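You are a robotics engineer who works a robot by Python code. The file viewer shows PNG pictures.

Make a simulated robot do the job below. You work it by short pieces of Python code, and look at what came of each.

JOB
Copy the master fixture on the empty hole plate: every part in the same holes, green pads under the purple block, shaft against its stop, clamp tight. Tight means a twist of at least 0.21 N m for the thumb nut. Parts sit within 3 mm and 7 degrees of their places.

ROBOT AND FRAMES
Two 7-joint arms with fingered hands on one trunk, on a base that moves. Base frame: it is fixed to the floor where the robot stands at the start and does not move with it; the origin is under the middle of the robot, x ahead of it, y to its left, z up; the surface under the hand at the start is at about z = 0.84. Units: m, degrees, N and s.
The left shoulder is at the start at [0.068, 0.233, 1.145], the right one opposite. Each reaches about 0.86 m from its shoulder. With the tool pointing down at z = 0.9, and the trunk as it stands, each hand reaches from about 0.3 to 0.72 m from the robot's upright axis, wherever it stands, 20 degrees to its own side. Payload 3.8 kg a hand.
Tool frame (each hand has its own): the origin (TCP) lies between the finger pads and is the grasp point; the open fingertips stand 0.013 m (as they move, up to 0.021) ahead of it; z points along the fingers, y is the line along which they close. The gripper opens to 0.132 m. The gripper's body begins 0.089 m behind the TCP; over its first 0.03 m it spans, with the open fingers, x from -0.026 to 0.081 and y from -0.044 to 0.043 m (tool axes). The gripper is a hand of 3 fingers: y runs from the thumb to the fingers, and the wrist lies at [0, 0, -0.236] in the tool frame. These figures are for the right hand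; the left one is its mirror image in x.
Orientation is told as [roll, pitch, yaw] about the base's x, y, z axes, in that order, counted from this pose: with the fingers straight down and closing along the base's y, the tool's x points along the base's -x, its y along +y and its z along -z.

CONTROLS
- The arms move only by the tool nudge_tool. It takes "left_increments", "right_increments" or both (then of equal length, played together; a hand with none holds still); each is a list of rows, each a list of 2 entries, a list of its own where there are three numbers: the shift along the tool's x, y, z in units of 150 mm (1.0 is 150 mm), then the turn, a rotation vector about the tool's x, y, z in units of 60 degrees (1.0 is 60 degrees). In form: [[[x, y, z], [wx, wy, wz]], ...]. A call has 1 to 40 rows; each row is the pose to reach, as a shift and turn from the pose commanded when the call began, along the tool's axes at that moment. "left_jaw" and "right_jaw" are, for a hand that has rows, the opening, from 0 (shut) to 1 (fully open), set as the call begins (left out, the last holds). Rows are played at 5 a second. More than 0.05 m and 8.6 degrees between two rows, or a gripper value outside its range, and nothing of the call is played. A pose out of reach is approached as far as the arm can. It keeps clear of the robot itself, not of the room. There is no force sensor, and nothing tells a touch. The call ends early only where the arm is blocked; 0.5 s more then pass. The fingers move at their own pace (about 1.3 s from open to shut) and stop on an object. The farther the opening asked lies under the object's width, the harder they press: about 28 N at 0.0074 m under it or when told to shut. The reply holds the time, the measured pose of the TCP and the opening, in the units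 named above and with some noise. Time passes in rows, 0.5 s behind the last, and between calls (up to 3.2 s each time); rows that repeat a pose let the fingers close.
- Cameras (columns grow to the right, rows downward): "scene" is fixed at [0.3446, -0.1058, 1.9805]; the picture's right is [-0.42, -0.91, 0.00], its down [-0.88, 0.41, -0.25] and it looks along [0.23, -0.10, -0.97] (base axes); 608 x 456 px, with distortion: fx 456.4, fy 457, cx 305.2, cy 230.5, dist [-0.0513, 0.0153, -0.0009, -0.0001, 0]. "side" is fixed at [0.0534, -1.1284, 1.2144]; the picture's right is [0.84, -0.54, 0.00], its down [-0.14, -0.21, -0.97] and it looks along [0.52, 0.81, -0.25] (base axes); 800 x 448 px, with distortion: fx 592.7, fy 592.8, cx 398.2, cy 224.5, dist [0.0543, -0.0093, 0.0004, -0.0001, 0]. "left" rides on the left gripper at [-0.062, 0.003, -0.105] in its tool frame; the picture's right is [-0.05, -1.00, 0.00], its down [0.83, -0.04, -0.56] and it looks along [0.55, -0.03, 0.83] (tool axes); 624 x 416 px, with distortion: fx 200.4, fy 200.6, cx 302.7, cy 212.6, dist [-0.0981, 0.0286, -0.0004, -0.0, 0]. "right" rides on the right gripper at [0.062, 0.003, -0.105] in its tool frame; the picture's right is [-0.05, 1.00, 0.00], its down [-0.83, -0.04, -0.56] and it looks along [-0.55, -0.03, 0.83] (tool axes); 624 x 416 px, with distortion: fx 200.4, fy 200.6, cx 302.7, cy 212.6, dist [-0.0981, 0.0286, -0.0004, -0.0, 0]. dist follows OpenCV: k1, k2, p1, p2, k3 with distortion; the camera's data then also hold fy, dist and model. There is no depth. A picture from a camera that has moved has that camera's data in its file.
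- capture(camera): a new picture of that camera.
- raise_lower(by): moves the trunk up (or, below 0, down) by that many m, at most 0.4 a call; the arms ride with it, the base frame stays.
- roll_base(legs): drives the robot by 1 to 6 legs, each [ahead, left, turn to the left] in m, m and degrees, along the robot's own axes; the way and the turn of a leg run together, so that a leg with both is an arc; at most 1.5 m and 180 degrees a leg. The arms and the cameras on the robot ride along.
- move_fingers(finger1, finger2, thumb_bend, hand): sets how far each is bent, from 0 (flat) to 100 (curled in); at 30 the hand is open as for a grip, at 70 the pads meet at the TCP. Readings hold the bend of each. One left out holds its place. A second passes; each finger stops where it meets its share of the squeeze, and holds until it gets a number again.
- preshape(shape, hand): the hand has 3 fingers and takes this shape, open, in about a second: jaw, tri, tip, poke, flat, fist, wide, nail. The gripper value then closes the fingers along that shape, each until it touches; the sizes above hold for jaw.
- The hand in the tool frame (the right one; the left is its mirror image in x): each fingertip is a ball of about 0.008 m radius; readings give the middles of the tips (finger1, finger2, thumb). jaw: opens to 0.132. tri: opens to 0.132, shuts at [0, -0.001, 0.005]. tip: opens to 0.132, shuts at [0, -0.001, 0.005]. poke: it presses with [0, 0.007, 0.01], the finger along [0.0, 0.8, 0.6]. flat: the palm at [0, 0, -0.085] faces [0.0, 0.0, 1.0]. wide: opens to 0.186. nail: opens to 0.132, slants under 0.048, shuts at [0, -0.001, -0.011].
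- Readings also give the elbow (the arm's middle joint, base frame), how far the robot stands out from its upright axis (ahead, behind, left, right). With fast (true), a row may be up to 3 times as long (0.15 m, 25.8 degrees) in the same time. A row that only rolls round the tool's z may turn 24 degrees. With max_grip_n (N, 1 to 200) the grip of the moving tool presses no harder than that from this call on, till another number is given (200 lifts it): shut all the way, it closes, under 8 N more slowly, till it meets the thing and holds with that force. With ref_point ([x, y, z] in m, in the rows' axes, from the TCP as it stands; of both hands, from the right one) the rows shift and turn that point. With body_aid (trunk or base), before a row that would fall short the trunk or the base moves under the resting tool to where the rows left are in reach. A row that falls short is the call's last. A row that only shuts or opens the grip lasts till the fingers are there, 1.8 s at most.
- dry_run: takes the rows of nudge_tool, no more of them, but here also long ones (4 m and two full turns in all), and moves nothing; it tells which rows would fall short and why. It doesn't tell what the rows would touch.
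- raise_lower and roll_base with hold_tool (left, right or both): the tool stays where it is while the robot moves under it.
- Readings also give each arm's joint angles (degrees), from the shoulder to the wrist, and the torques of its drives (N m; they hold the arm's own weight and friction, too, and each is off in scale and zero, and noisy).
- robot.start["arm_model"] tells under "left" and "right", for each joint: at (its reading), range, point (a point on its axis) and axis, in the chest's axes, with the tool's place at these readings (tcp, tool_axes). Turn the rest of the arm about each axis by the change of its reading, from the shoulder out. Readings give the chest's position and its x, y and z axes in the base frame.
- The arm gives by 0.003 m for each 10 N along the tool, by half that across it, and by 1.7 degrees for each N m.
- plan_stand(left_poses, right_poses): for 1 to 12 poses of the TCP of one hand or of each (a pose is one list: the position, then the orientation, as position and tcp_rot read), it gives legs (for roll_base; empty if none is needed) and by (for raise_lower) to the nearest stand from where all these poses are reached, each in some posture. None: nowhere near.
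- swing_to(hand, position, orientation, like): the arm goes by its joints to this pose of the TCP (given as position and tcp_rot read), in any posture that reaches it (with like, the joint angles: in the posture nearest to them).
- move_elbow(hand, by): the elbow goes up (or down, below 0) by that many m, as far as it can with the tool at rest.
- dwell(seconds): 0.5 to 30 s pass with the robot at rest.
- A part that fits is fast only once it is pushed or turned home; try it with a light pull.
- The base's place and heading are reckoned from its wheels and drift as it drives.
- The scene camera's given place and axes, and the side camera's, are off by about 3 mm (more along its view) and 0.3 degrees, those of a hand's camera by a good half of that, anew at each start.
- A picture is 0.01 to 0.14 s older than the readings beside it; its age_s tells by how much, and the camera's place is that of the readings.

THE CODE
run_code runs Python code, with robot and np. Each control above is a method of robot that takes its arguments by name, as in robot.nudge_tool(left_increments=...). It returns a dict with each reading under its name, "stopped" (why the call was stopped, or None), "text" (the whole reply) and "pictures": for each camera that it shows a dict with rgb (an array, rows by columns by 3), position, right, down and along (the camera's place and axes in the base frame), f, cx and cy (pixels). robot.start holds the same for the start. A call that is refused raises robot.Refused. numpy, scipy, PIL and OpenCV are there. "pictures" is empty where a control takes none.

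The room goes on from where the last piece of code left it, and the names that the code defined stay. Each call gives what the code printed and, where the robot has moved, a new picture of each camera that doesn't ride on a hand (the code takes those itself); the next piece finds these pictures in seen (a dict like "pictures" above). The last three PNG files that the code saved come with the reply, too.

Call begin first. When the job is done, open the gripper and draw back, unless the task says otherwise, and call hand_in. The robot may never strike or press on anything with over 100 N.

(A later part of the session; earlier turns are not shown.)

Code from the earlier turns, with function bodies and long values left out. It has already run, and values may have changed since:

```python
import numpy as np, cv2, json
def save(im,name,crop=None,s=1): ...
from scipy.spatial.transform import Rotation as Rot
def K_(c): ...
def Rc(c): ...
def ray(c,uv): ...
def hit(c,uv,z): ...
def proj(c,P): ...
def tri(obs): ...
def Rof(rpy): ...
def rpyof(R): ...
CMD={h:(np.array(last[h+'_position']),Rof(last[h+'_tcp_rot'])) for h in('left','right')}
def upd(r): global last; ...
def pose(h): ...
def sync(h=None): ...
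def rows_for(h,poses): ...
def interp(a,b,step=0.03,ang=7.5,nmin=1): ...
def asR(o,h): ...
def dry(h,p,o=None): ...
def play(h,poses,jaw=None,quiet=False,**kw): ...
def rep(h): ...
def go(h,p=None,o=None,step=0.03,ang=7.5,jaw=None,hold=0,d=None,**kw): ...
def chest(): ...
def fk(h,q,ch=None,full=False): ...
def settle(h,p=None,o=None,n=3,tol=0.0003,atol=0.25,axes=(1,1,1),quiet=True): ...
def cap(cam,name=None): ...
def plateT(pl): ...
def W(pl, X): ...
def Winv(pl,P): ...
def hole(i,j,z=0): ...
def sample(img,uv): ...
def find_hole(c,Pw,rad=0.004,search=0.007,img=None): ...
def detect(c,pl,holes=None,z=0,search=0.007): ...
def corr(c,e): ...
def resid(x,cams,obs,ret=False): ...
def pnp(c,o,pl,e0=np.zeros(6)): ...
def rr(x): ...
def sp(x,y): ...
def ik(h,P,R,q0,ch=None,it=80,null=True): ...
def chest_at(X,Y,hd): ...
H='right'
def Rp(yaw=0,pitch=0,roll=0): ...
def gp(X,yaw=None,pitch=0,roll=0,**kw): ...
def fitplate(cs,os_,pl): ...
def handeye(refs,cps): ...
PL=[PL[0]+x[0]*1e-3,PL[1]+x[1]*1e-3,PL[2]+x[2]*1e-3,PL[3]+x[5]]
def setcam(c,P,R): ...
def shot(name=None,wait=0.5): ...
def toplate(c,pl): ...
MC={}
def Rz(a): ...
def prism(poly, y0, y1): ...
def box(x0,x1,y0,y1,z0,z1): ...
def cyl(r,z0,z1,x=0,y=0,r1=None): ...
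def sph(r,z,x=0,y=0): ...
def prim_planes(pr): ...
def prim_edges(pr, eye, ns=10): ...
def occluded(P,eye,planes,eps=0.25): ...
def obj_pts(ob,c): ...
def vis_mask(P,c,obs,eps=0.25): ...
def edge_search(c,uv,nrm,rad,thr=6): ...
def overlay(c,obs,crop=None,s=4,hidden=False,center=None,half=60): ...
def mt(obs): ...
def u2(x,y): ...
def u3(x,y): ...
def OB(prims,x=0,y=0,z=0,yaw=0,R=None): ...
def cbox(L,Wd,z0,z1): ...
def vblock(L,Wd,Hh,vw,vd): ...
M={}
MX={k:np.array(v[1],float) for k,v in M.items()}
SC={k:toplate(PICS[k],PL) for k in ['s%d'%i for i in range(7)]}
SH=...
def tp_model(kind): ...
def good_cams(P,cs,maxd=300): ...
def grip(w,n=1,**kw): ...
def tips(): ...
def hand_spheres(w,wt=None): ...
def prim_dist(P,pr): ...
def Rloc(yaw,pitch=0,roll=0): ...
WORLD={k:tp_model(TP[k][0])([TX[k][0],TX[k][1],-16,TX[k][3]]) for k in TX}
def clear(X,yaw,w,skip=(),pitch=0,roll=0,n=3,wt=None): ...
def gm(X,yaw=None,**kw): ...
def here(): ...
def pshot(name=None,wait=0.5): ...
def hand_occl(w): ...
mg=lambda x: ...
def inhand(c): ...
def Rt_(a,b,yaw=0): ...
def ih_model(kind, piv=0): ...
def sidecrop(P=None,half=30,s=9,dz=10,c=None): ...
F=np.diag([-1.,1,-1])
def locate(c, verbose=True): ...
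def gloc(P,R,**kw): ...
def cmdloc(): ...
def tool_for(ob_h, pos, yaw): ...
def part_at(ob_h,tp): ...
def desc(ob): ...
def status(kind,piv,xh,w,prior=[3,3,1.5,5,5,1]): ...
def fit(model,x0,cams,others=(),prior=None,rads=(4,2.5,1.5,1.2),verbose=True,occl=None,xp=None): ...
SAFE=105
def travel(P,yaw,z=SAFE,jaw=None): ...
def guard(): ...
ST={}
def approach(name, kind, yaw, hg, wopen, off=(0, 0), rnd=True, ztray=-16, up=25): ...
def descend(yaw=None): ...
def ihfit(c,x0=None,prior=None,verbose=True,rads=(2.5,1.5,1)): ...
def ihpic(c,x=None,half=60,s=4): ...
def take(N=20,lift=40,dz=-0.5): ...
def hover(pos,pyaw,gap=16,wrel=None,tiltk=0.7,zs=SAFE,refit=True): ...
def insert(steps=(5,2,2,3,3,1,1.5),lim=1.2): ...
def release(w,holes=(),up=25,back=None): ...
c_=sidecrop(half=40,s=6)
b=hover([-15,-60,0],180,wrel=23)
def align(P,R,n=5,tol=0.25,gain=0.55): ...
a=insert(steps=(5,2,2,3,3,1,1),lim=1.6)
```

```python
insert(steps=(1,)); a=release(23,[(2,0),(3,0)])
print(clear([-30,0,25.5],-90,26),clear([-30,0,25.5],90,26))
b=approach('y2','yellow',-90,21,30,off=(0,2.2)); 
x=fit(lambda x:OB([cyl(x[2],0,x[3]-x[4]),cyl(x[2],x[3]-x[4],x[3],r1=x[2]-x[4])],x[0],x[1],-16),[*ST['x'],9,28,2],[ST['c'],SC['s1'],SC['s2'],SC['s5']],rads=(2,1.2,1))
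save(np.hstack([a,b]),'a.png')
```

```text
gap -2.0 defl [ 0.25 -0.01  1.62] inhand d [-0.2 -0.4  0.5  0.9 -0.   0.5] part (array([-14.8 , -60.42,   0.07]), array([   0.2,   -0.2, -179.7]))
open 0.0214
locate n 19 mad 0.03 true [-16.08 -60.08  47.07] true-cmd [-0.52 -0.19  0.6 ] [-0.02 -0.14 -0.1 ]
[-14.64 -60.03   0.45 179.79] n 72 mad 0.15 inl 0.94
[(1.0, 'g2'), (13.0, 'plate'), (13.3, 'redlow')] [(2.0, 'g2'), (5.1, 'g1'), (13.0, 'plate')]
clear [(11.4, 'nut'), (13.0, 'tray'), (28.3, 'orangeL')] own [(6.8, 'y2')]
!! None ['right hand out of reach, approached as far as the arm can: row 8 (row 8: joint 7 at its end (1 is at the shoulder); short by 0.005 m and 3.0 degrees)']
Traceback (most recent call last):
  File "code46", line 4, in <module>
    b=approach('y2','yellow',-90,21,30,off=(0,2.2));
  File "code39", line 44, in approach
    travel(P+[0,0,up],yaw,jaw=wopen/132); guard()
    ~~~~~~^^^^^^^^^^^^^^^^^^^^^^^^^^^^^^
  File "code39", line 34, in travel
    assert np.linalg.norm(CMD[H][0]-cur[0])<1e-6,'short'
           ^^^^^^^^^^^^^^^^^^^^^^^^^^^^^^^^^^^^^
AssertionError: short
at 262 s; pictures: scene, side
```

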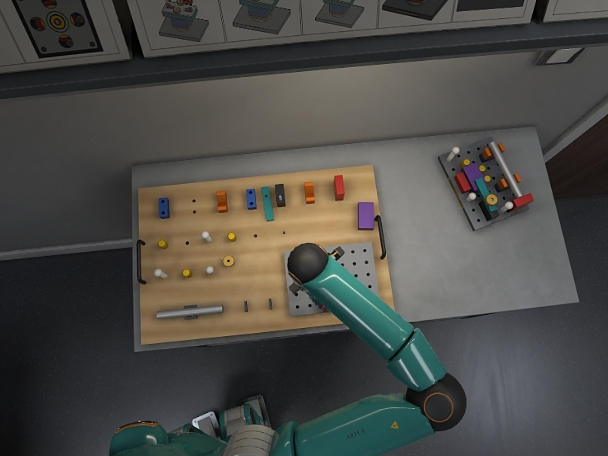

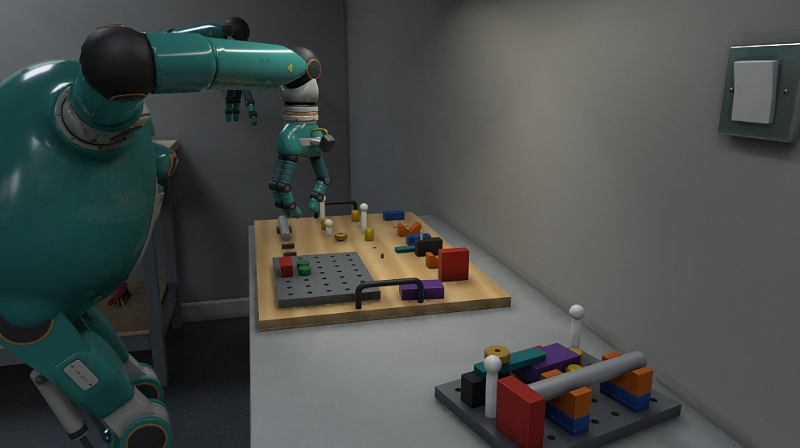

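```python
def yaw_of(R):
    G=R@F; return (np.degrees(np.arctan2(G[1,0],G[0,0]))-90+225)%360-225
def path(a,b,step=25,ang=7.5):
    (P0,Ra),(P1,Rb)=a,b; y0,y1=yaw_of(Ra),yaw_of(Rb)
    T0=Rz(-y0)@Ra;T1=Rz(-y1)@Rb; rv=Rot.from_matrix(T1@T0.T).as_rotvec()
    n=max(1,int(np.ceil(np.linalg.norm(np.array(P1)-P0)/step)),int(np.ceil((abs(y1-y0)+np.degrees(np.linalg.norm(rv)))/ang)))
    Rw=plateT(PL)[1]
    return [(W(PL,(P0+(np.array(P1)-P0)*s)*1e-3),Rw@Rz(y0+(y1-y0)*s)@Rot.from_rotvec(rv*s).as_matrix()@T0) for s in np.arange(1,n+1)/n]
def travel(P,yaw,z=SAFE,jaw=None):
    h,Rh=cmdloc(); R=Rloc(yaw) if np.ndim(yaw)==0 else yaw; P=np.array(P,float)
    a=(np.array([h[0],h[1],max(h[2],z)]),Rh); b=(np.array([P[0],P[1],max(z,P[2])]),R)
    ps=path((h,Rh),a)+path(a,b)
    play(H,ps,quiet=True,jaw=jaw)
    assert np.linalg.norm(CMD[H][0]-ps[-1][0])<1e-6,'short'
    if P[2]<z: gloc(P,R,step=0.015,quiet=True,hold=1)
def rezero(poses,z=SAFE):
    E=[];V=[]
    for P,y in poses:
        travel(P,y,z=z); c=locate(pshot()); E.append(c['tp'][0]-c['tpc'][0]); V.append(Rot.from_matrix(c['tp'][1]@c['tpc'][1].T).as_rotvec())
    return np.array(E),np.degrees(np.array(V))
print(yaw_of(cmdloc()[1]))
E,V=rezero([([0,10,70],60),([10,20,70],0),([0,10,70],-90),([-10,10,70],-180)],z=70)
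```

```text
124.72025232759381
locate n 21 mad 0.03 true [-0.22  9.14 70.27] true-cmd [-0.22 -0.86  0.27] [-0.24 -0.12 -0.12]
locate n 24 mad 0.04 true [ 9.69 19.41 70.86] true-cmd [-0.31 -0.59  0.86] [-0.08 -0.   -0.32]
locate n 22 mad 0.04 true [ 0.56  9.55 70.74] true-cmd [ 0.56 -0.45  0.74] [-0.13 -0.08 -0.22]
locate n 19 mad 0.03 true [-9.77  9.39 70.96] true-cmd [ 0.23 -0.61  0.96] [-0.12  0.19 -0.41]
at 274 s; pictures: scene, side
```

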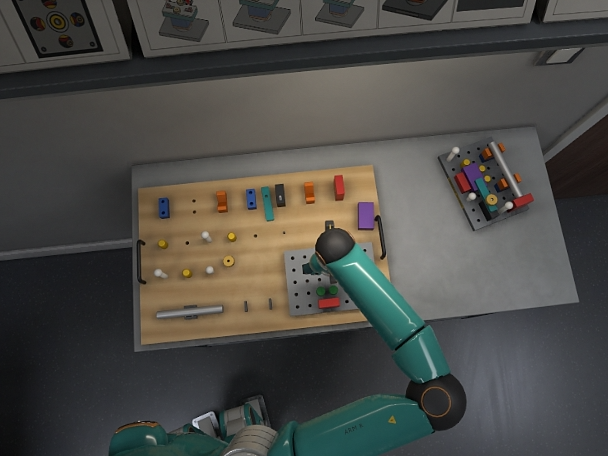

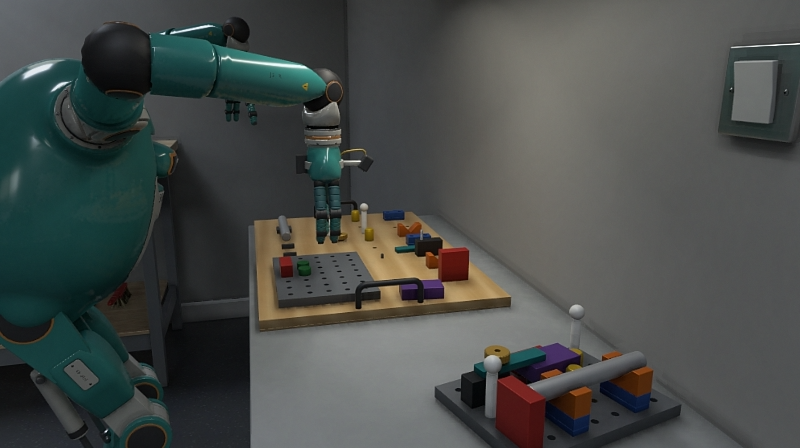

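```python
def absorb(E,V):
    Pc,Rc_=cmdloc(); CMD[H]=(W(PL,(Pc+E.mean(0))*1e-3),plateT(PL)[1]@Rot.from_rotvec(np.radians(V.mean(0))).as_matrix()@Rc_)
absorb(E,V)
b=approach('y2','yellow',-90,22,30,off=(0,2.2)); 
x=fit(lambda x:OB([cyl(x[2],0,x[3]-x[4]),cyl(x[2],x[3]-x[4],x[3],r1=x[2]-x[4])],x[0],x[1],-16),[*ST['x'],9,28,2],[ST['c']],rads=(2,1.2,1),prior=[3,3,1,0.3,1])
save(np.hstack([overlay(ST['c'],[ST['m'](ST['x'])],center=[*ST['x'],0],half=35,s=8),overlay(ST['c'],[],center=[*ST['x'],0],half=35,s=8)]),'a.png')
```

```text
clear [(12.1, 'nut'), (14.0, 'tray'), (28.8, 'orangeL')] own [(6.8, 'y2')]
[-235.94  129.16] n 74 mad 0.38 inl 0.68
[-236.95  129.06    8.46   28.04    1.18] n 83 mad 0.21 inl 0.71
at 280 s; pictures: scene, side, a.png
```

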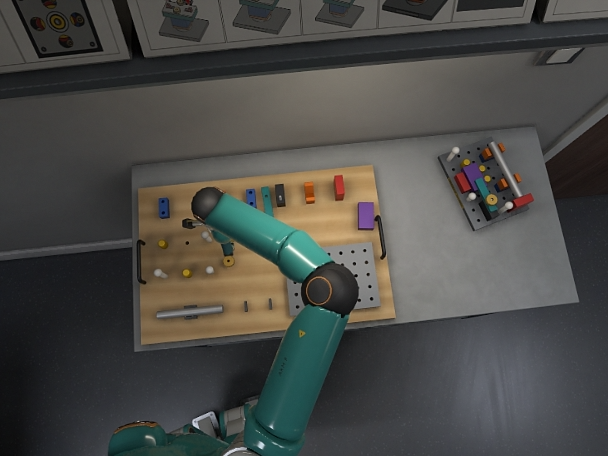

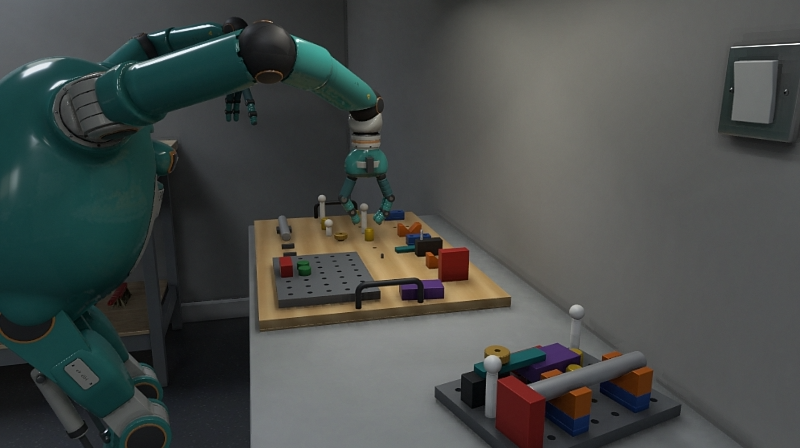

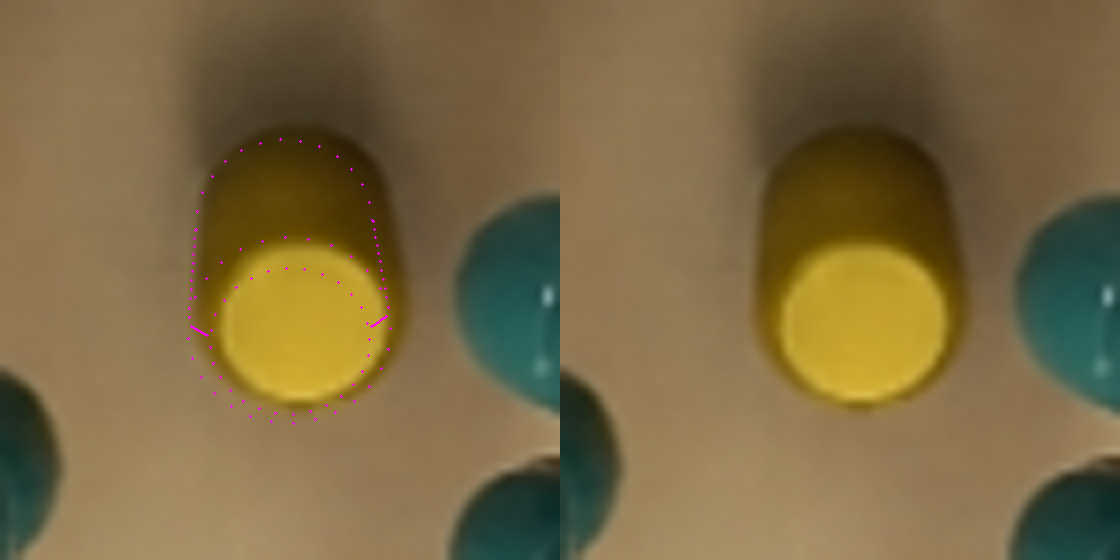

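```python
_pe=prim_edges
def prim_edges(pr,eye,ns=10):
    P,T=_pe(pr,eye,ns); k,v=pr
    if k=='cyl' and len(v)>6:
        f=int(v[6]); m=np.r_[np.full(28,bool(f&1)),np.full(28,bool(f&2)),np.full(2*ns,bool(f&4))]; return P[m],T[m]
    return P,T
def cylf(r,z0,z1,f,x=0,y=0,r1=None): return ('cyl',np.r_[cyl(r,z0,z1,x,y,r1)[1],f])
def score(model,x,cams,occl=None,others=()):
    s=0
    for c in cams:
        ob=model(x); P,T=obj_pts(ob,c); m=vis_mask(P,c,[ob]+list(others))
        if occl is not None: m&=vis_mask(P,c,occl(c),eps=0)
        uv=proj(c,P[m]*1e-3); tv=proj(c,(P[m]+0.2*T[m])*1e-3)-uv; tv/=np.maximum(np.linalg.norm(tv,axis=1),1e-9)[:,None]
        off,ok,g=edge_search(c,uv,np.c_[-tv[:,1],tv[:,0]],1.2); s+=np.mean(ok*np.exp(-(off/0.5)**2)*np.sqrt(np.minimum(g,40)/40))
    return s
_fit=fit
def fit(model,x0,cams,others=(),prior=None,rads=(4,2.5,1.5,1.2),verbose=True,occl=None,xp=None,multi=None):
    multi=(rads[0]>2.2) if multi is None else multi
    if not multi: return _fit(model,x0,cams,others,prior,rads,verbose,occl,xp)
    best=None; x0=np.array(x0,float)
    for d in [(0,0),(1.3,1.3),(-1.3,1.3),(1.3,-1.3),(-1.3,-1.3)]:
        x1=x0.copy(); x1[:2]+=d
        x=_fit(model,x1,cams,others,prior,rads,False,occl,x0 if xp is None else xp); s=score(model,x,cams,occl,others)
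        if best is None or s>best[0]: best=(s,x)
    return _fit(model,best[1],cams,others,prior,rads[-1:],verbose,occl,x0 if xp is None else xp)
my=lambda x:OB([cylf(x[2],0,x[3]-2,5),cylf(x[2],x[3]-2,x[3],2,r1=x[4])],x[0],x[1],-16)
x=fit(my,[-237,130.3,9,28,7],[ST['c']],rads=(2.5,1.2,1),prior=[3,3,1,1,1])
for k,pos in (('y1',(-30,0)),('y2',(0,0))):
    fit(lambda x:OB(my(x)[0],x[0],x[1],0),[*pos,9,28,7],[MC[k_] for k_ in ('m2','m3','m5','m6')],others=[M[j][0](MX[j]) for j in M if j!=k],rads=(2,1.2,1))
save(overlay(ST['c'],[my(x)],center=[*x[:2],0],half=35,s=8),'a.png')
```

```text
[-236.94  130.39    9.74   26.48    7.34] n 63 mad 0.06 inl 1.00
[-29.76  -0.01   9.41  26.07   7.91] n 154 mad 0.11 inl 0.98
[ 0.11 -0.02  9.66 26.04  7.87] n 160 mad 0.10 inl 0.99
at 280 s; pictures: a.png
```

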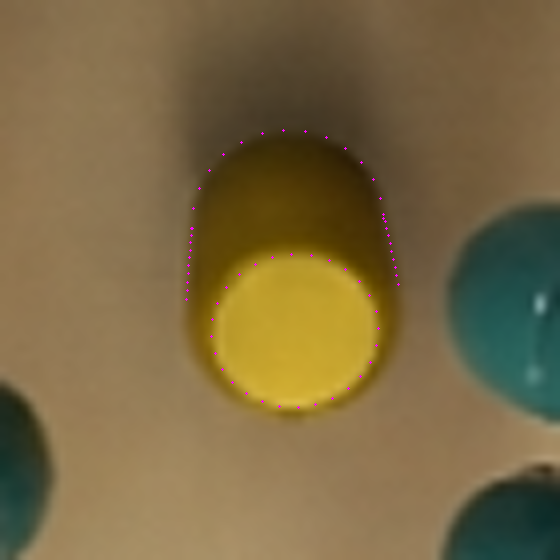

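```python
SH['yellow']=[cylf(9.7,0,24,5),cylf(9.7,24,26,2,r1=7.5)]
for k in ('y1','y3'): WORLD[k]=OB(SH['yellow'],*WORLD[k][1])
ST['hg']=21; ST['z']=-16+21+4.5; ST['off']=(0,2.4); ST['x']=fit(ST['m'],x[:2],[ST['c']],rads=(2,1.2))
a=descend(); b=take(); c_=hover([-30,0,0],0,wrel=24); save(np.hstack([a,b,c_]),'a.png')
```

```text
[-236.78  130.38] n 63 mad 0.13 inl 1.00
[-236.64  130.53] n 63 mad 0.11 inl 0.97
before grip [  0.14   2.54 -25.5    0.     0.     0.  ]
open 0.0115 [68.0, 66.0, 67.0]
[  1.25   3.55 -25.91  -2.68   1.13  -0.  ] n 46 mad 0.11 inl 0.96
open 0.0115 [68.0, 66.0, 67.0]
tool yaw -90.0 clear closed [(1.3, 'g2'), (13.3, 'plate'), (14.5, 'redlow')] open [(1.3, 'g2'), (10.5, 'redlow'), (13.3, 'plate')]
[  1.38   3.25 -25.84  -1.95   0.55  -0.  ] n 42 mad 0.18 inl 0.88
aligned after 2 err [-0.19 -0.09 -0.14] [-0.1  -0.15 -0.04] true-cmd [ 0.21 -0.16  0.41]
part (array([-29.84,   0.25,  16.14]), array([-0.6,  0.4,  0. ]))
at 295 s; pictures: scene, side, a.png
```

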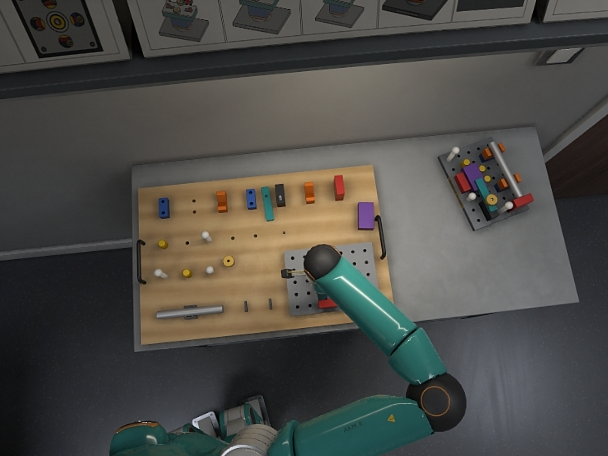

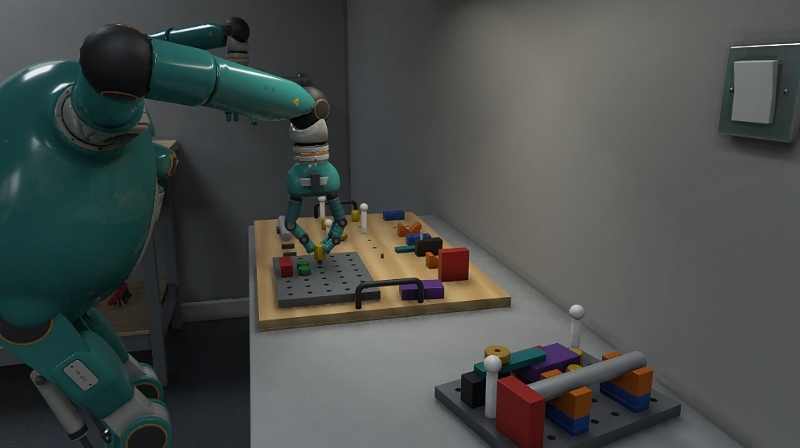

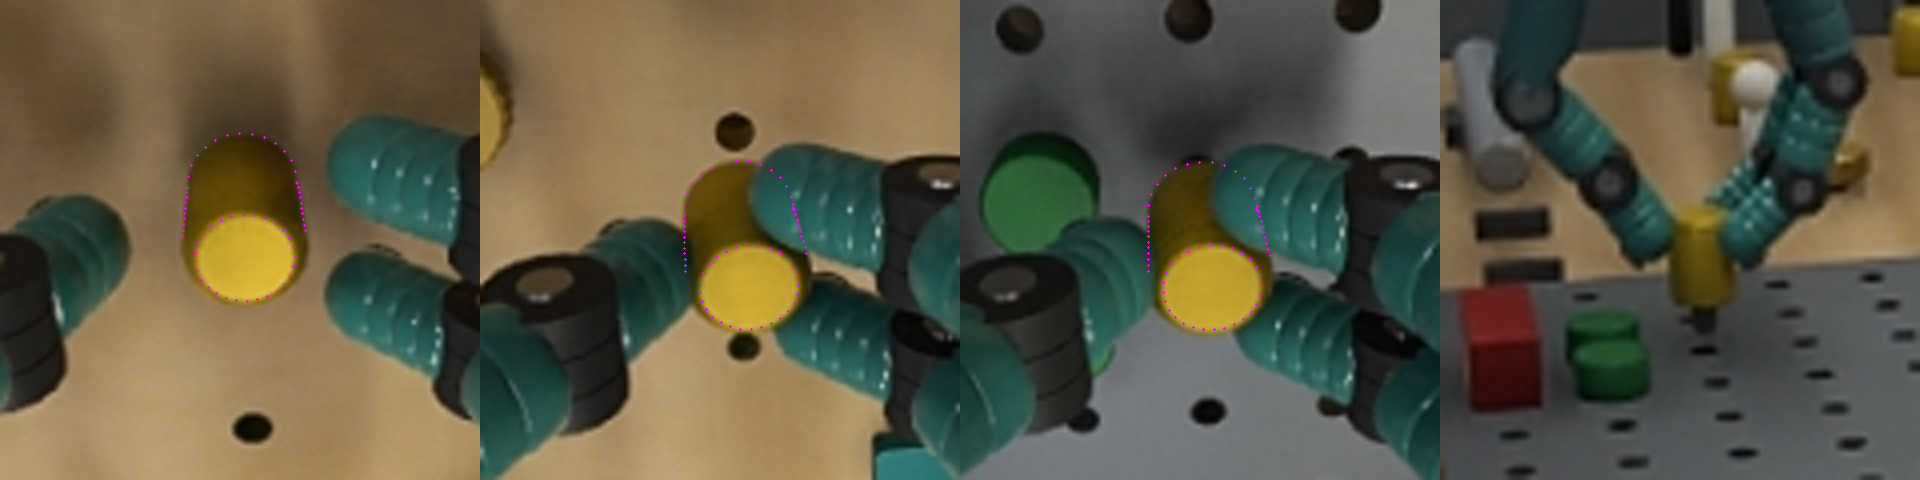

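```python
a=insert(steps=(5,2,2,3,3,1,1),lim=1.5); save(a,'a.png')
```

```text
gap 11.0 defl [ 0.41 -0.22 -0.09] inhand d [-0.2 -0.2  0.5  0.5 -0.5 -0. ] part (array([-29.62,   0.22,  11.12]), array([-0.1, -0.1,  0. ]))
gap 9.0 defl [ 0.35 -0.13  0.23] inhand d [-0.1 -0.2  0.5  0.5 -0.5 -0. ] part (array([-29.66,   0.29,   9.46]), array([-0.1, -0.1,  0. ]))
gap 7.0 defl [ 0.36 -0.2   0.09] inhand d [-0.1 -0.2  0.5  0.3 -1.1 -0. ] part (array([-29.37,   0.15,   7.31]), array([-0.2, -0.7,  0. ]))
gap 4.0 defl [ 0.36 -0.24 -0.01] inhand d [-0.1 -0.2  0.5  0.3 -1.2 -0. ] part (array([-29.34,   0.09,   4.2 ]), array([-0.3, -0.7,  0. ]))
gap 1.0 defl [ 0.29 -0.22  0.32] inhand d [-0.  -0.2  0.5  0.3 -1.4 -0. ] part (array([-29.29,   0.12,   1.54]), array([-0.3, -1. ,  0. ]))
gap 0.0 defl [ 0.3  -0.25  0.18] inhand d [-0.  -0.2  0.5  0.3 -1.5 -0. ] part (array([-29.21,   0.08,   0.41]), array([-0.3, -1.1,  0. ]))
gap -1.0 defl [ 0.21 -0.22  0.58] inhand d [-0.  -0.1  0.5  0.2 -1.5 -0. ] part (array([-29.3 ,   0.13,  -0.17]), array([-0.3, -1.1,  0. ]))
at 302 s; pictures: scene, side, a.png
```

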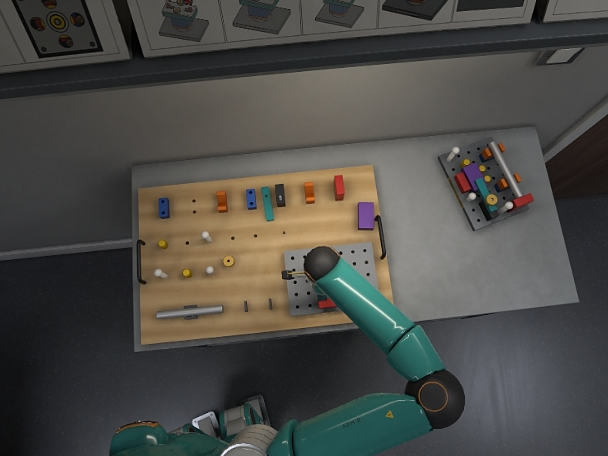

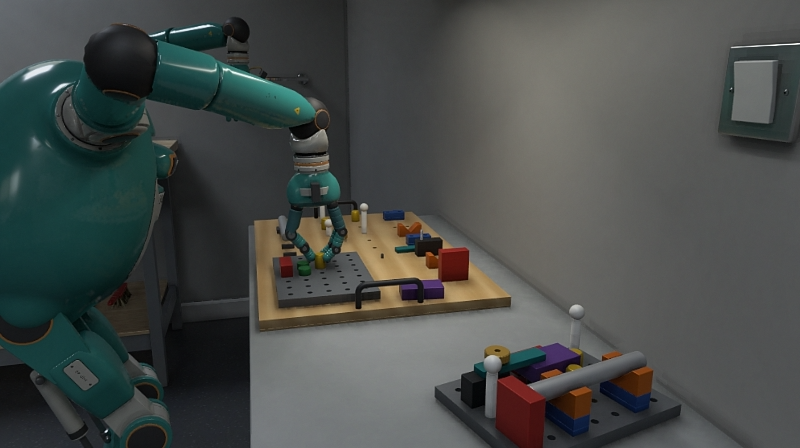

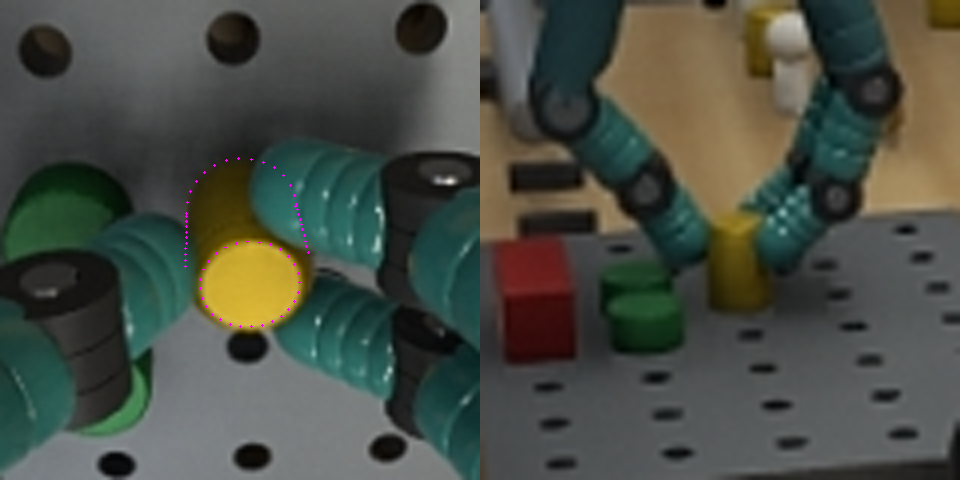

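```python
insert(steps=(1,)); a=release(24,[(2,2)])
b=approach('y1','yellow',-90,21,30,off=(0,2.6)); b=descend(); save(np.hstack([a,b]),'a.png')
assert np.linalg.norm(ST['xh'][:2]-[0,2.6])<1.2
b=take(); c_=hover([0,0,0],0,wrel=24); save(np.hstack([b,c_]),'b.png')
```

```text
gap -2.0 defl [ 0.18 -0.25  1.45] inhand d [ 0.  -0.1  0.5  0.2 -1.5 -0. ] part (array([-29.29,   0.11,  -0.29]), array([-0.3, -1.1,  0. ]))
open 0.0254
locate n 22 mad 0.03 true [-31.29  -2.92  49.75] true-cmd [-0.04  0.    0.11] [-0.07  0.12  0.11]
[-30.63   0.27   1.29  -0.01] n 63 mad 0.07 inl 1.00
clear [(2.1, 'tB'), (13.0, 'tray'), (30.4, 'handleL')] own [(5.7, 'y1')]
[-410.56  130.7 ] n 63 mad 0.16 inl 0.97
[-411.18  130.39] n 63 mad 0.16 inl 0.97
before grip [ -0.12   2.54 -25.5    0.     0.     0.  ]
open 0.0106 [68.0, 66.0, 67.0]
[  1.22   3.56 -26.03  -1.67   1.16   0.  ] n 45 mad 0.11 inl 0.93
open 0.0106 [68.0, 66.0, 67.0]
tool yaw -90.0 clear closed [(1.5, 'g1'), (2.5, 'y2'), (13.4, 'plate')] open [(1.4, 'g1'), (6.9, 'y2'), (10.5, 'redlow')]
[  1.36   3.65 -25.97  -1.48   0.78  -0.  ] n 42 mad 0.19 inl 0.93
aligned after 5 err [ 0.26  0.1  -0.06] [-0.03 -0.15  0.02] true-cmd [ 0.08 -0.13  0.44]
part (array([-0.28,  0.  , 16.06]), array([-0.4,  0.4, -0. ]))
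at 331 s; pictures: scene, side, a.png, b.png
```

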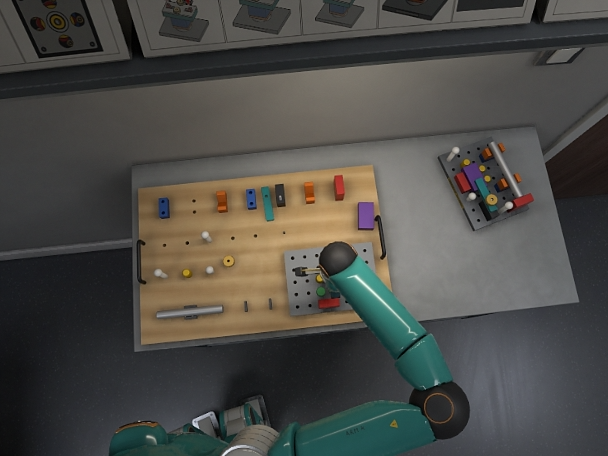

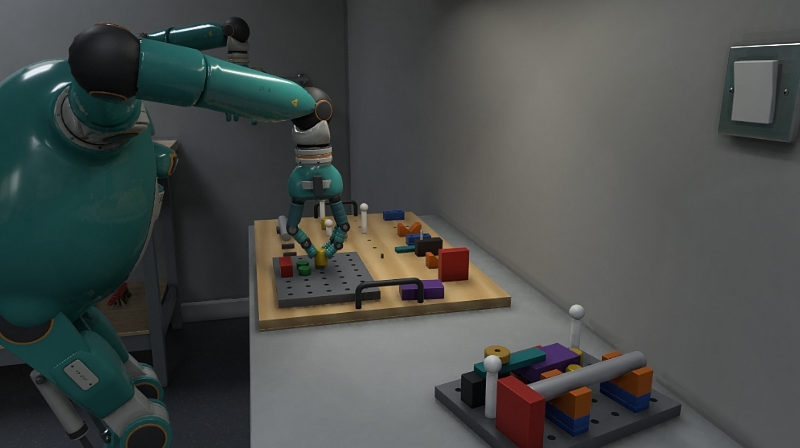

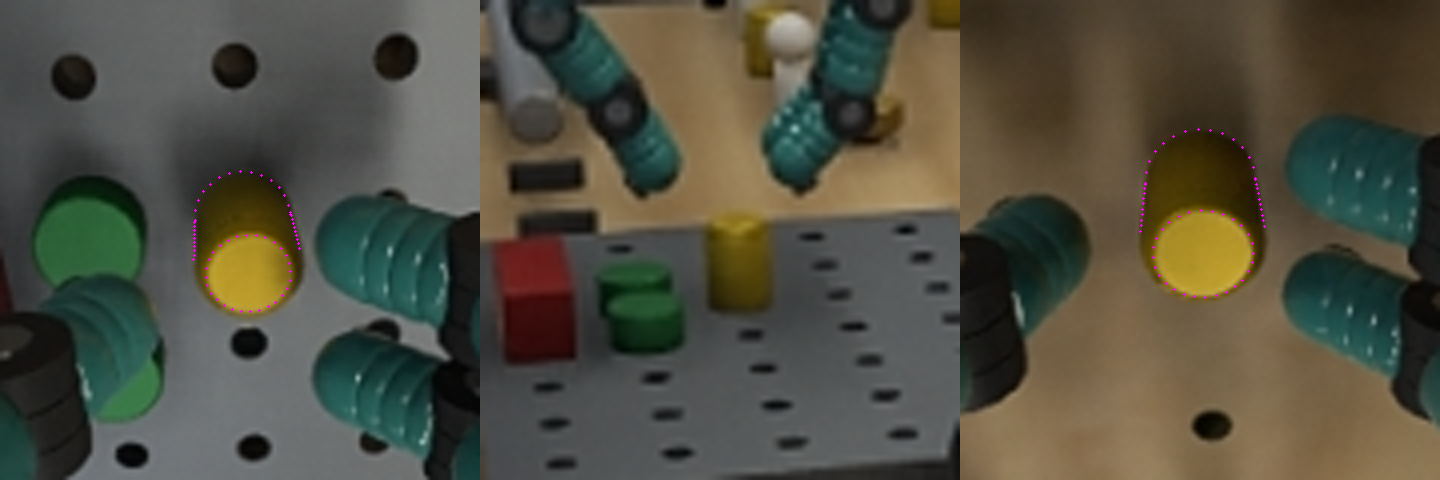

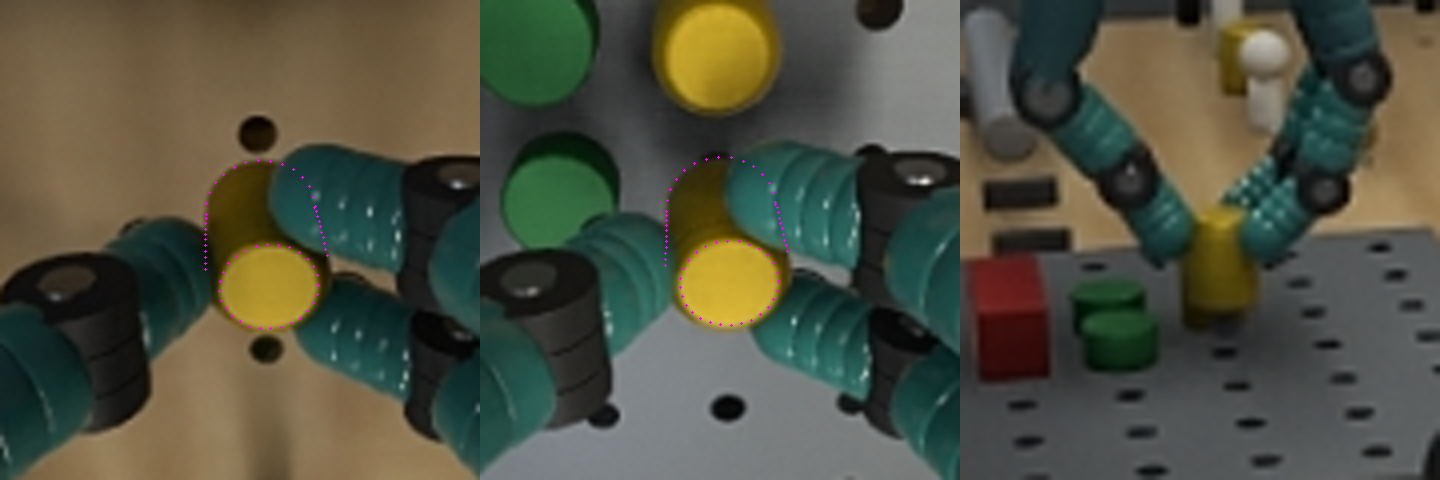

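```python
a=insert(steps=(5,2,2,3,3,1,1,1),lim=1.5); save(a,'a.png')
print('y3 pick',clear([-352,47.4,9.5],-90,33,skip=['y3']))
for yw in (-90,-120,-135,-150,-180,-60,-45,45,90):
    off=(Rz(yw+90)@[1.2,3.5,0]); print(yw,clear([-60-off[0],-30-off[1],25.8],yw,14),clear([-60-off[0],-30-off[1],25.8],yw,27))
```

```text
gap 11.0 defl [ 0.13 -0.66 -0.07] inhand d [-0.1 -0.   0.4  0.2 -1.1 -0. ] part (array([ 0.05, -0.44, 10.99]), array([-0.1, -0.6, -0. ]))
gap 9.0 defl [ 0.08 -0.5   0.25] inhand d [-0.2 -0.   0.5  0.3 -0.7 -0. ] part (array([-0.23, -0.26,  9.36]), array([-0.1, -0.2,  0. ]))
gap 7.0 defl [ 0.2  -0.51 -0.09] inhand d [-0.1 -0.   0.5  0.3 -0.8 -0. ] part (array([-0.05, -0.28,  7.03]), array([-0.1, -0.3,  0. ]))
gap 4.0 defl [ 0.28 -0.56  0.32] inhand d [-0.1 -0.   0.5  0.4 -0.8 -0. ] part (array([ 0.04, -0.29,  4.44]), array([-0. , -0.3, -0. ]))
gap 1.0 defl [0.29 0.11 0.6 ] inhand d [-0.1 -0.   0.5  0.2 -0.9 -0. ] part (array([0.1 , 0.28, 1.71]), array([-0.2, -0.4, -0. ]))
gap 0.0 defl [0.25 0.1  0.5 ] inhand d [-0.  -0.   0.5  0.1 -1.4 -0. ] part (array([0.31, 0.28, 0.61]), array([-0.2, -0.9, -0. ]))
gap -1.0 defl [0.21 0.13 1.08] inhand d [ 0.  -0.1  0.5  0.2 -1.5 -0. ] part (array([0.39, 0.32, 0.2 ]), array([-0.1, -1. , -0. ]))
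gap -2.0 defl [0.17 0.09 2.  ] inhand d [ 0.1 -0.1  0.5  0.2 -1.5 -0. ] part (array([0.39, 0.27, 0.13]), array([-0.1, -1. , -0. ]))
y3 pick [(13.0, 'tray'), (34.1, 'sh'), (34.5, 'tA')]
-90 [(4.2, 'y2'), (6.7, 'g2'), (13.3, 'plate')] [(2.1, 'y2'), (9.9, 'g2'), (13.3, 'plate')]
-120 [(2.5, 'g2'), (3.2, 'y2'), (13.3, 'plate')] [(-0.9, 'y2'), (2.4, 'g2'), (13.3, 'plate')]
-135 [(2.0, 'g2'), (6.5, 'y2'), (13.0, 'redlow')] [(1.3, 'g2'), (2.7, 'y2'), (13.3, 'plate')]
-150 [(2.4, 'g2'), (3.3, 'y2'), (9.3, 'redlow')] [(-0.8, 'y2'), (1.3, 'g2'), (11.7, 'redlow')]
-180 [(2.3, 'y2'), (3.0, 'redlow'), (6.3, 'g2')] [(0.1, 'y2'), (1.4, 'redlow'), (2.8, 'g2')]
-60 [(2.3, 'redlow'), (11.1, 'g2'), (12.1, 'y2')] [(-0.4, 'redlow'), (12.6, 'g2'), (13.2, 'y2')]
-45 [(-1.1, 'redlow'), (7.0, 'g2'), (13.3, 'plate')] [(-5.1, 'redlow'), (7.2, 'g2'), (13.3, 'plate')]
45 [(-1.2, 'y2'), (5.2, 'g2'), (11.2, 'redlow')] [(-5.6, 'y2'), (5.4, 'g2'), (13.3, 'plate')]
90 [(1.3, 'redlow'), (5.2, 'g2'), (10.6, 'y2')] [(-0.7, 'redlow'), (8.5, 'g2'), (10.3, 'y2')]
at 339 s; pictures: scene, side, a.png
```

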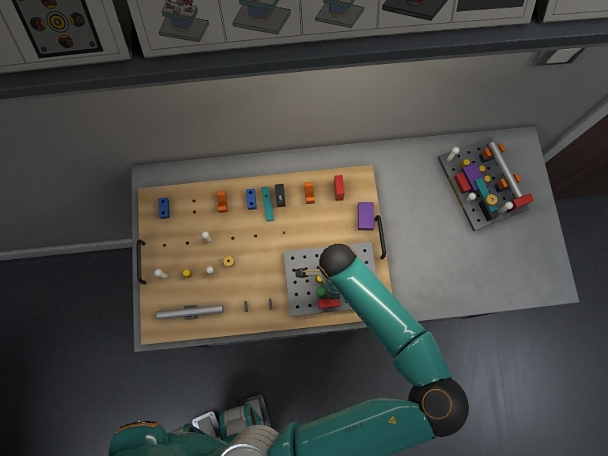

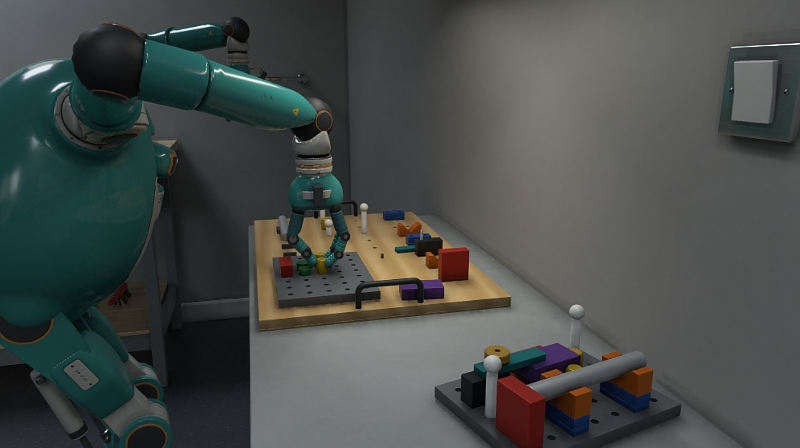

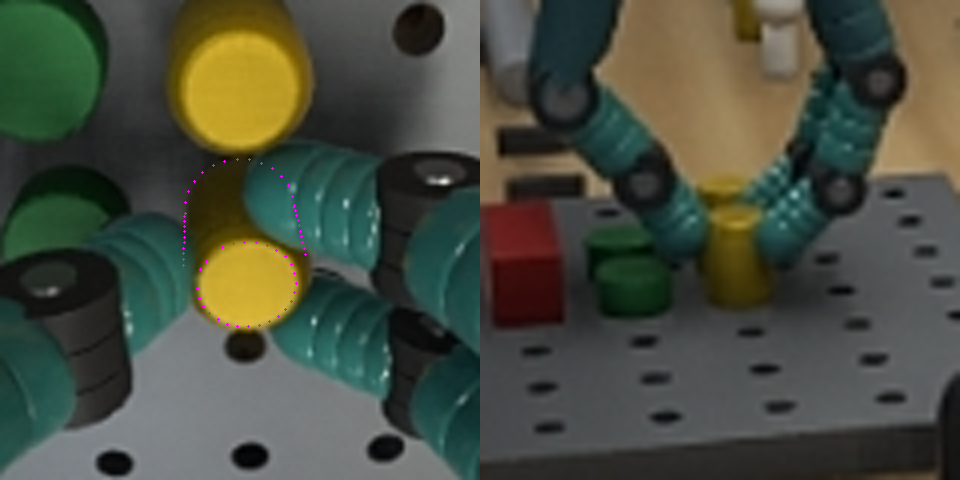

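```python
a=release(24,[(3,2)])
b=approach('y3','yellow',-90,21,30,off=(0,2.6)); b=descend(); save(np.hstack([a,b]),'a.png')
assert np.linalg.norm(ST['xh'][:2]-[0,2.6])<1.2
b=take(); c_=hover([-60,-30,0],10,wrel=23); save(np.hstack([b,c_]),'b.png')
```

```text
open 0.0234
locate n 19 mad 0.03 true [-1.15 -3.71 50.01] true-cmd [ 0.39 -0.3  -0.23] [-0.02  0.16  0.03]
[-0.73  0.23  1.46  0.02] n 60 mad 0.06 inl 1.00
clear [(13.0, 'tray'), (33.0, 'sh'), (34.4, 'tA')] own [(5.7, 'y3')]
[-352.9    50.31] n 63 mad 0.12 inl 1.00
[-352.82   50.54] n 63 mad 0.08 inl 0.97
before grip [  0.07   2.83 -25.5    0.     0.     0.  ]
open 0.0113 [67.0, 66.0, 67.0]
[  0.26   3.36 -25.94  -1.77   0.97  -0.  ] n 46 mad 0.09 inl 0.91
open 0.0107 [67.0, 67.0, 67.0]
tool yaw -80.0 clear closed [(5.4, 'y2'), (8.4, 'g2'), (8.7, 'redlow')] open [(4.6, 'y2'), (7.7, 'redlow'), (12.3, 'g2')]
[  0.32   3.25 -25.86  -1.37   0.81  -0.  ] n 43 mad 0.23 inl 0.91
aligned after 5 err [ 0.43 -0.53  0.15] [0.01 0.23 0.21] true-cmd [0.18 0.28 0.05]
part (array([-60.28, -29.38,  15.84]), array([-0.5,  0. ,  9.8]))
at 366 s; pictures: scene, side, a.png, b.png
```

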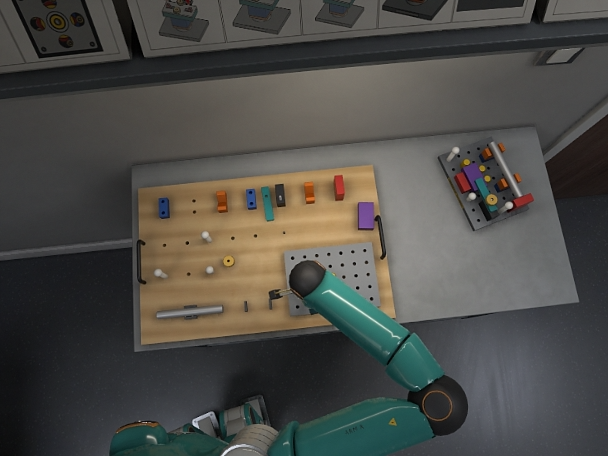

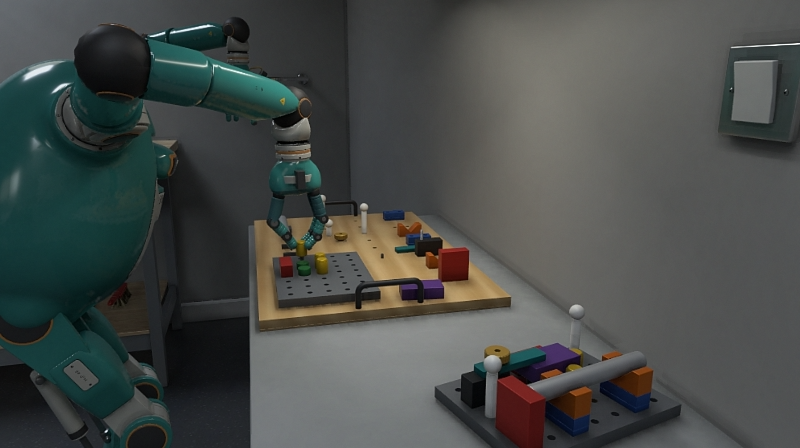

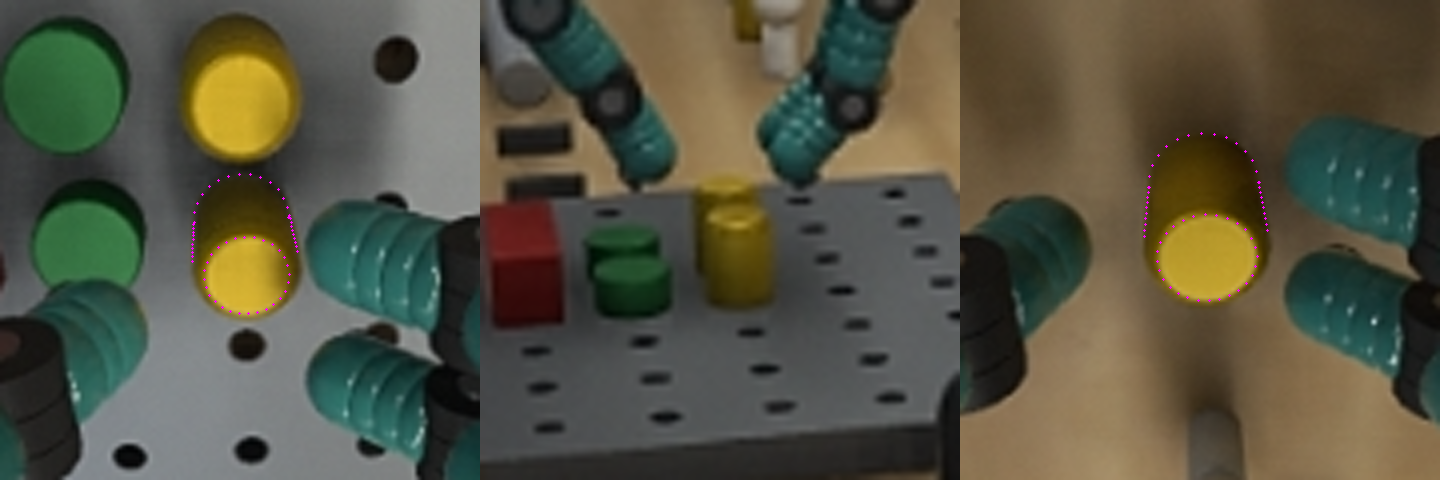

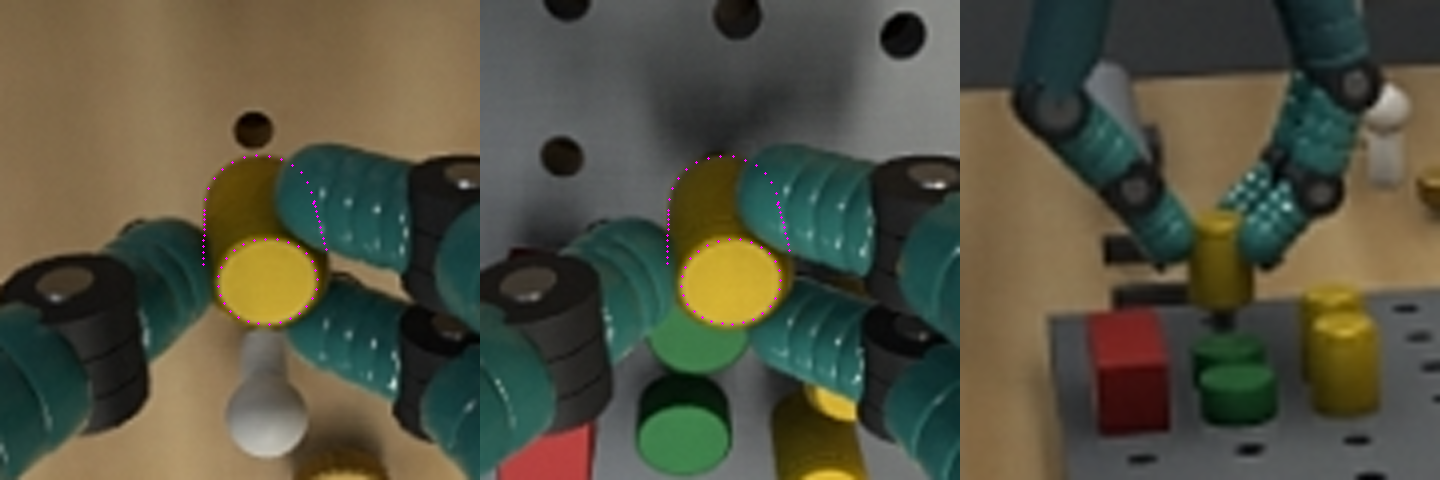

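```python
def align(P,R,n=3):
    E=[];V=[]
    for i in range(n):
        c=locate(pshot(wait=0),False); Pt,Rt=c['tp']; Pc,Rc_=c.get('tpc',c['tp'])
        E.append(Pt-Pc); V.append(Rot.from_matrix(Rt@Rc_.T).as_rotvec())
        Pn=P-np.mean(E,0); Rn=Rot.from_rotvec(-np.mean(V,0)).as_matrix()@R
        Rw=plateT(PL)[1]
        play(H,[(W(PL,(Pn+[0,0,dz])*1e-3),Rw@Rn) for dz in (2,2,1,0,0)],quiet=True)
    c=locate(pshot(wait=0),False); Pt,Rt=c['tp']
    print('aligned: err',(Pt-P).round(2),np.degrees(Rot.from_matrix(Rt@R.T).as_rotvec()).round(2),'mean off',np.mean(E,0).round(2),'sd',np.std(E,0).round(2))
    return c
ST['c']=align(ST['P'],ST['R'])
a=insert(steps=(5,2,2,3,3,1,1,1),lim=1.5); save(a,'a.png')
```

```text
aligned: err [-0.22 -0.24  0.51] [0.1  0.26 0.29] mean off [ 0.14 -0.05  0.15] sd [0.25 0.25 0.11]
gap 11.0 defl [ 0.21 -0.17 -0.07] inhand d [-0.2 -0.   0.5  0.3  0.  -0. ] part (array([-60.24, -30.  ,  11.26]), array([-0.1,  0.5, 10.3]))
gap 9.0 defl [ 0.19 -0.11  0.21] inhand d [-0.2 -0.1  0.5  0.3 -0.  -0. ] part (array([-60.27, -29.94,   9.55]), array([-0. ,  0.5, 10.3]))
gap 7.0 defl [ 0.24 -0.03  0.51] inhand d [-0.2 -0.1  0.5  0.3 -0.3 -0. ] part (array([-60.12, -29.84,   7.86]), array([-0. ,  0.2, 10.3]))
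gap 4.0 defl [0.25 0.04 0.02] inhand d [-0.2 -0.1  0.5  0.2 -0.3 -0. ] part (array([-60.07, -29.82,   4.32]), array([-0.2,  0.2, 10.3]))
gap 1.0 defl [ 0.33  0.01 -0.04] inhand d [-0.1 -0.1  0.5  0.2 -0.5 -0. ] part (array([-59.88, -29.84,   1.26]), array([-0.2,  0. , 10.3]))
gap 0.0 defl [ 0.32  0.06 -0.21] inhand d [-0.1 -0.1  0.5  0.  -0.8 -0. ] part (array([-59.71, -29.82,   0.1 ]), array([-0.4, -0.3, 10.3]))
gap -1.0 defl [0.14 0.06 0.53] inhand d [-0.1 -0.1  0.5 -0.  -1.1 -0. ] part (array([-59.74, -29.82,  -0.16]), array([-0.4, -0.6, 10.3]))
gap -2.0 defl [0.08 0.05 1.53] inhand d [-0.1 -0.1  0.5  0.2 -1.3 -0. ] part (array([-59.75, -29.82,  -0.15]), array([-0.3, -0.8, 10.3]))
at 377 s; pictures: scene, side, a.png
```

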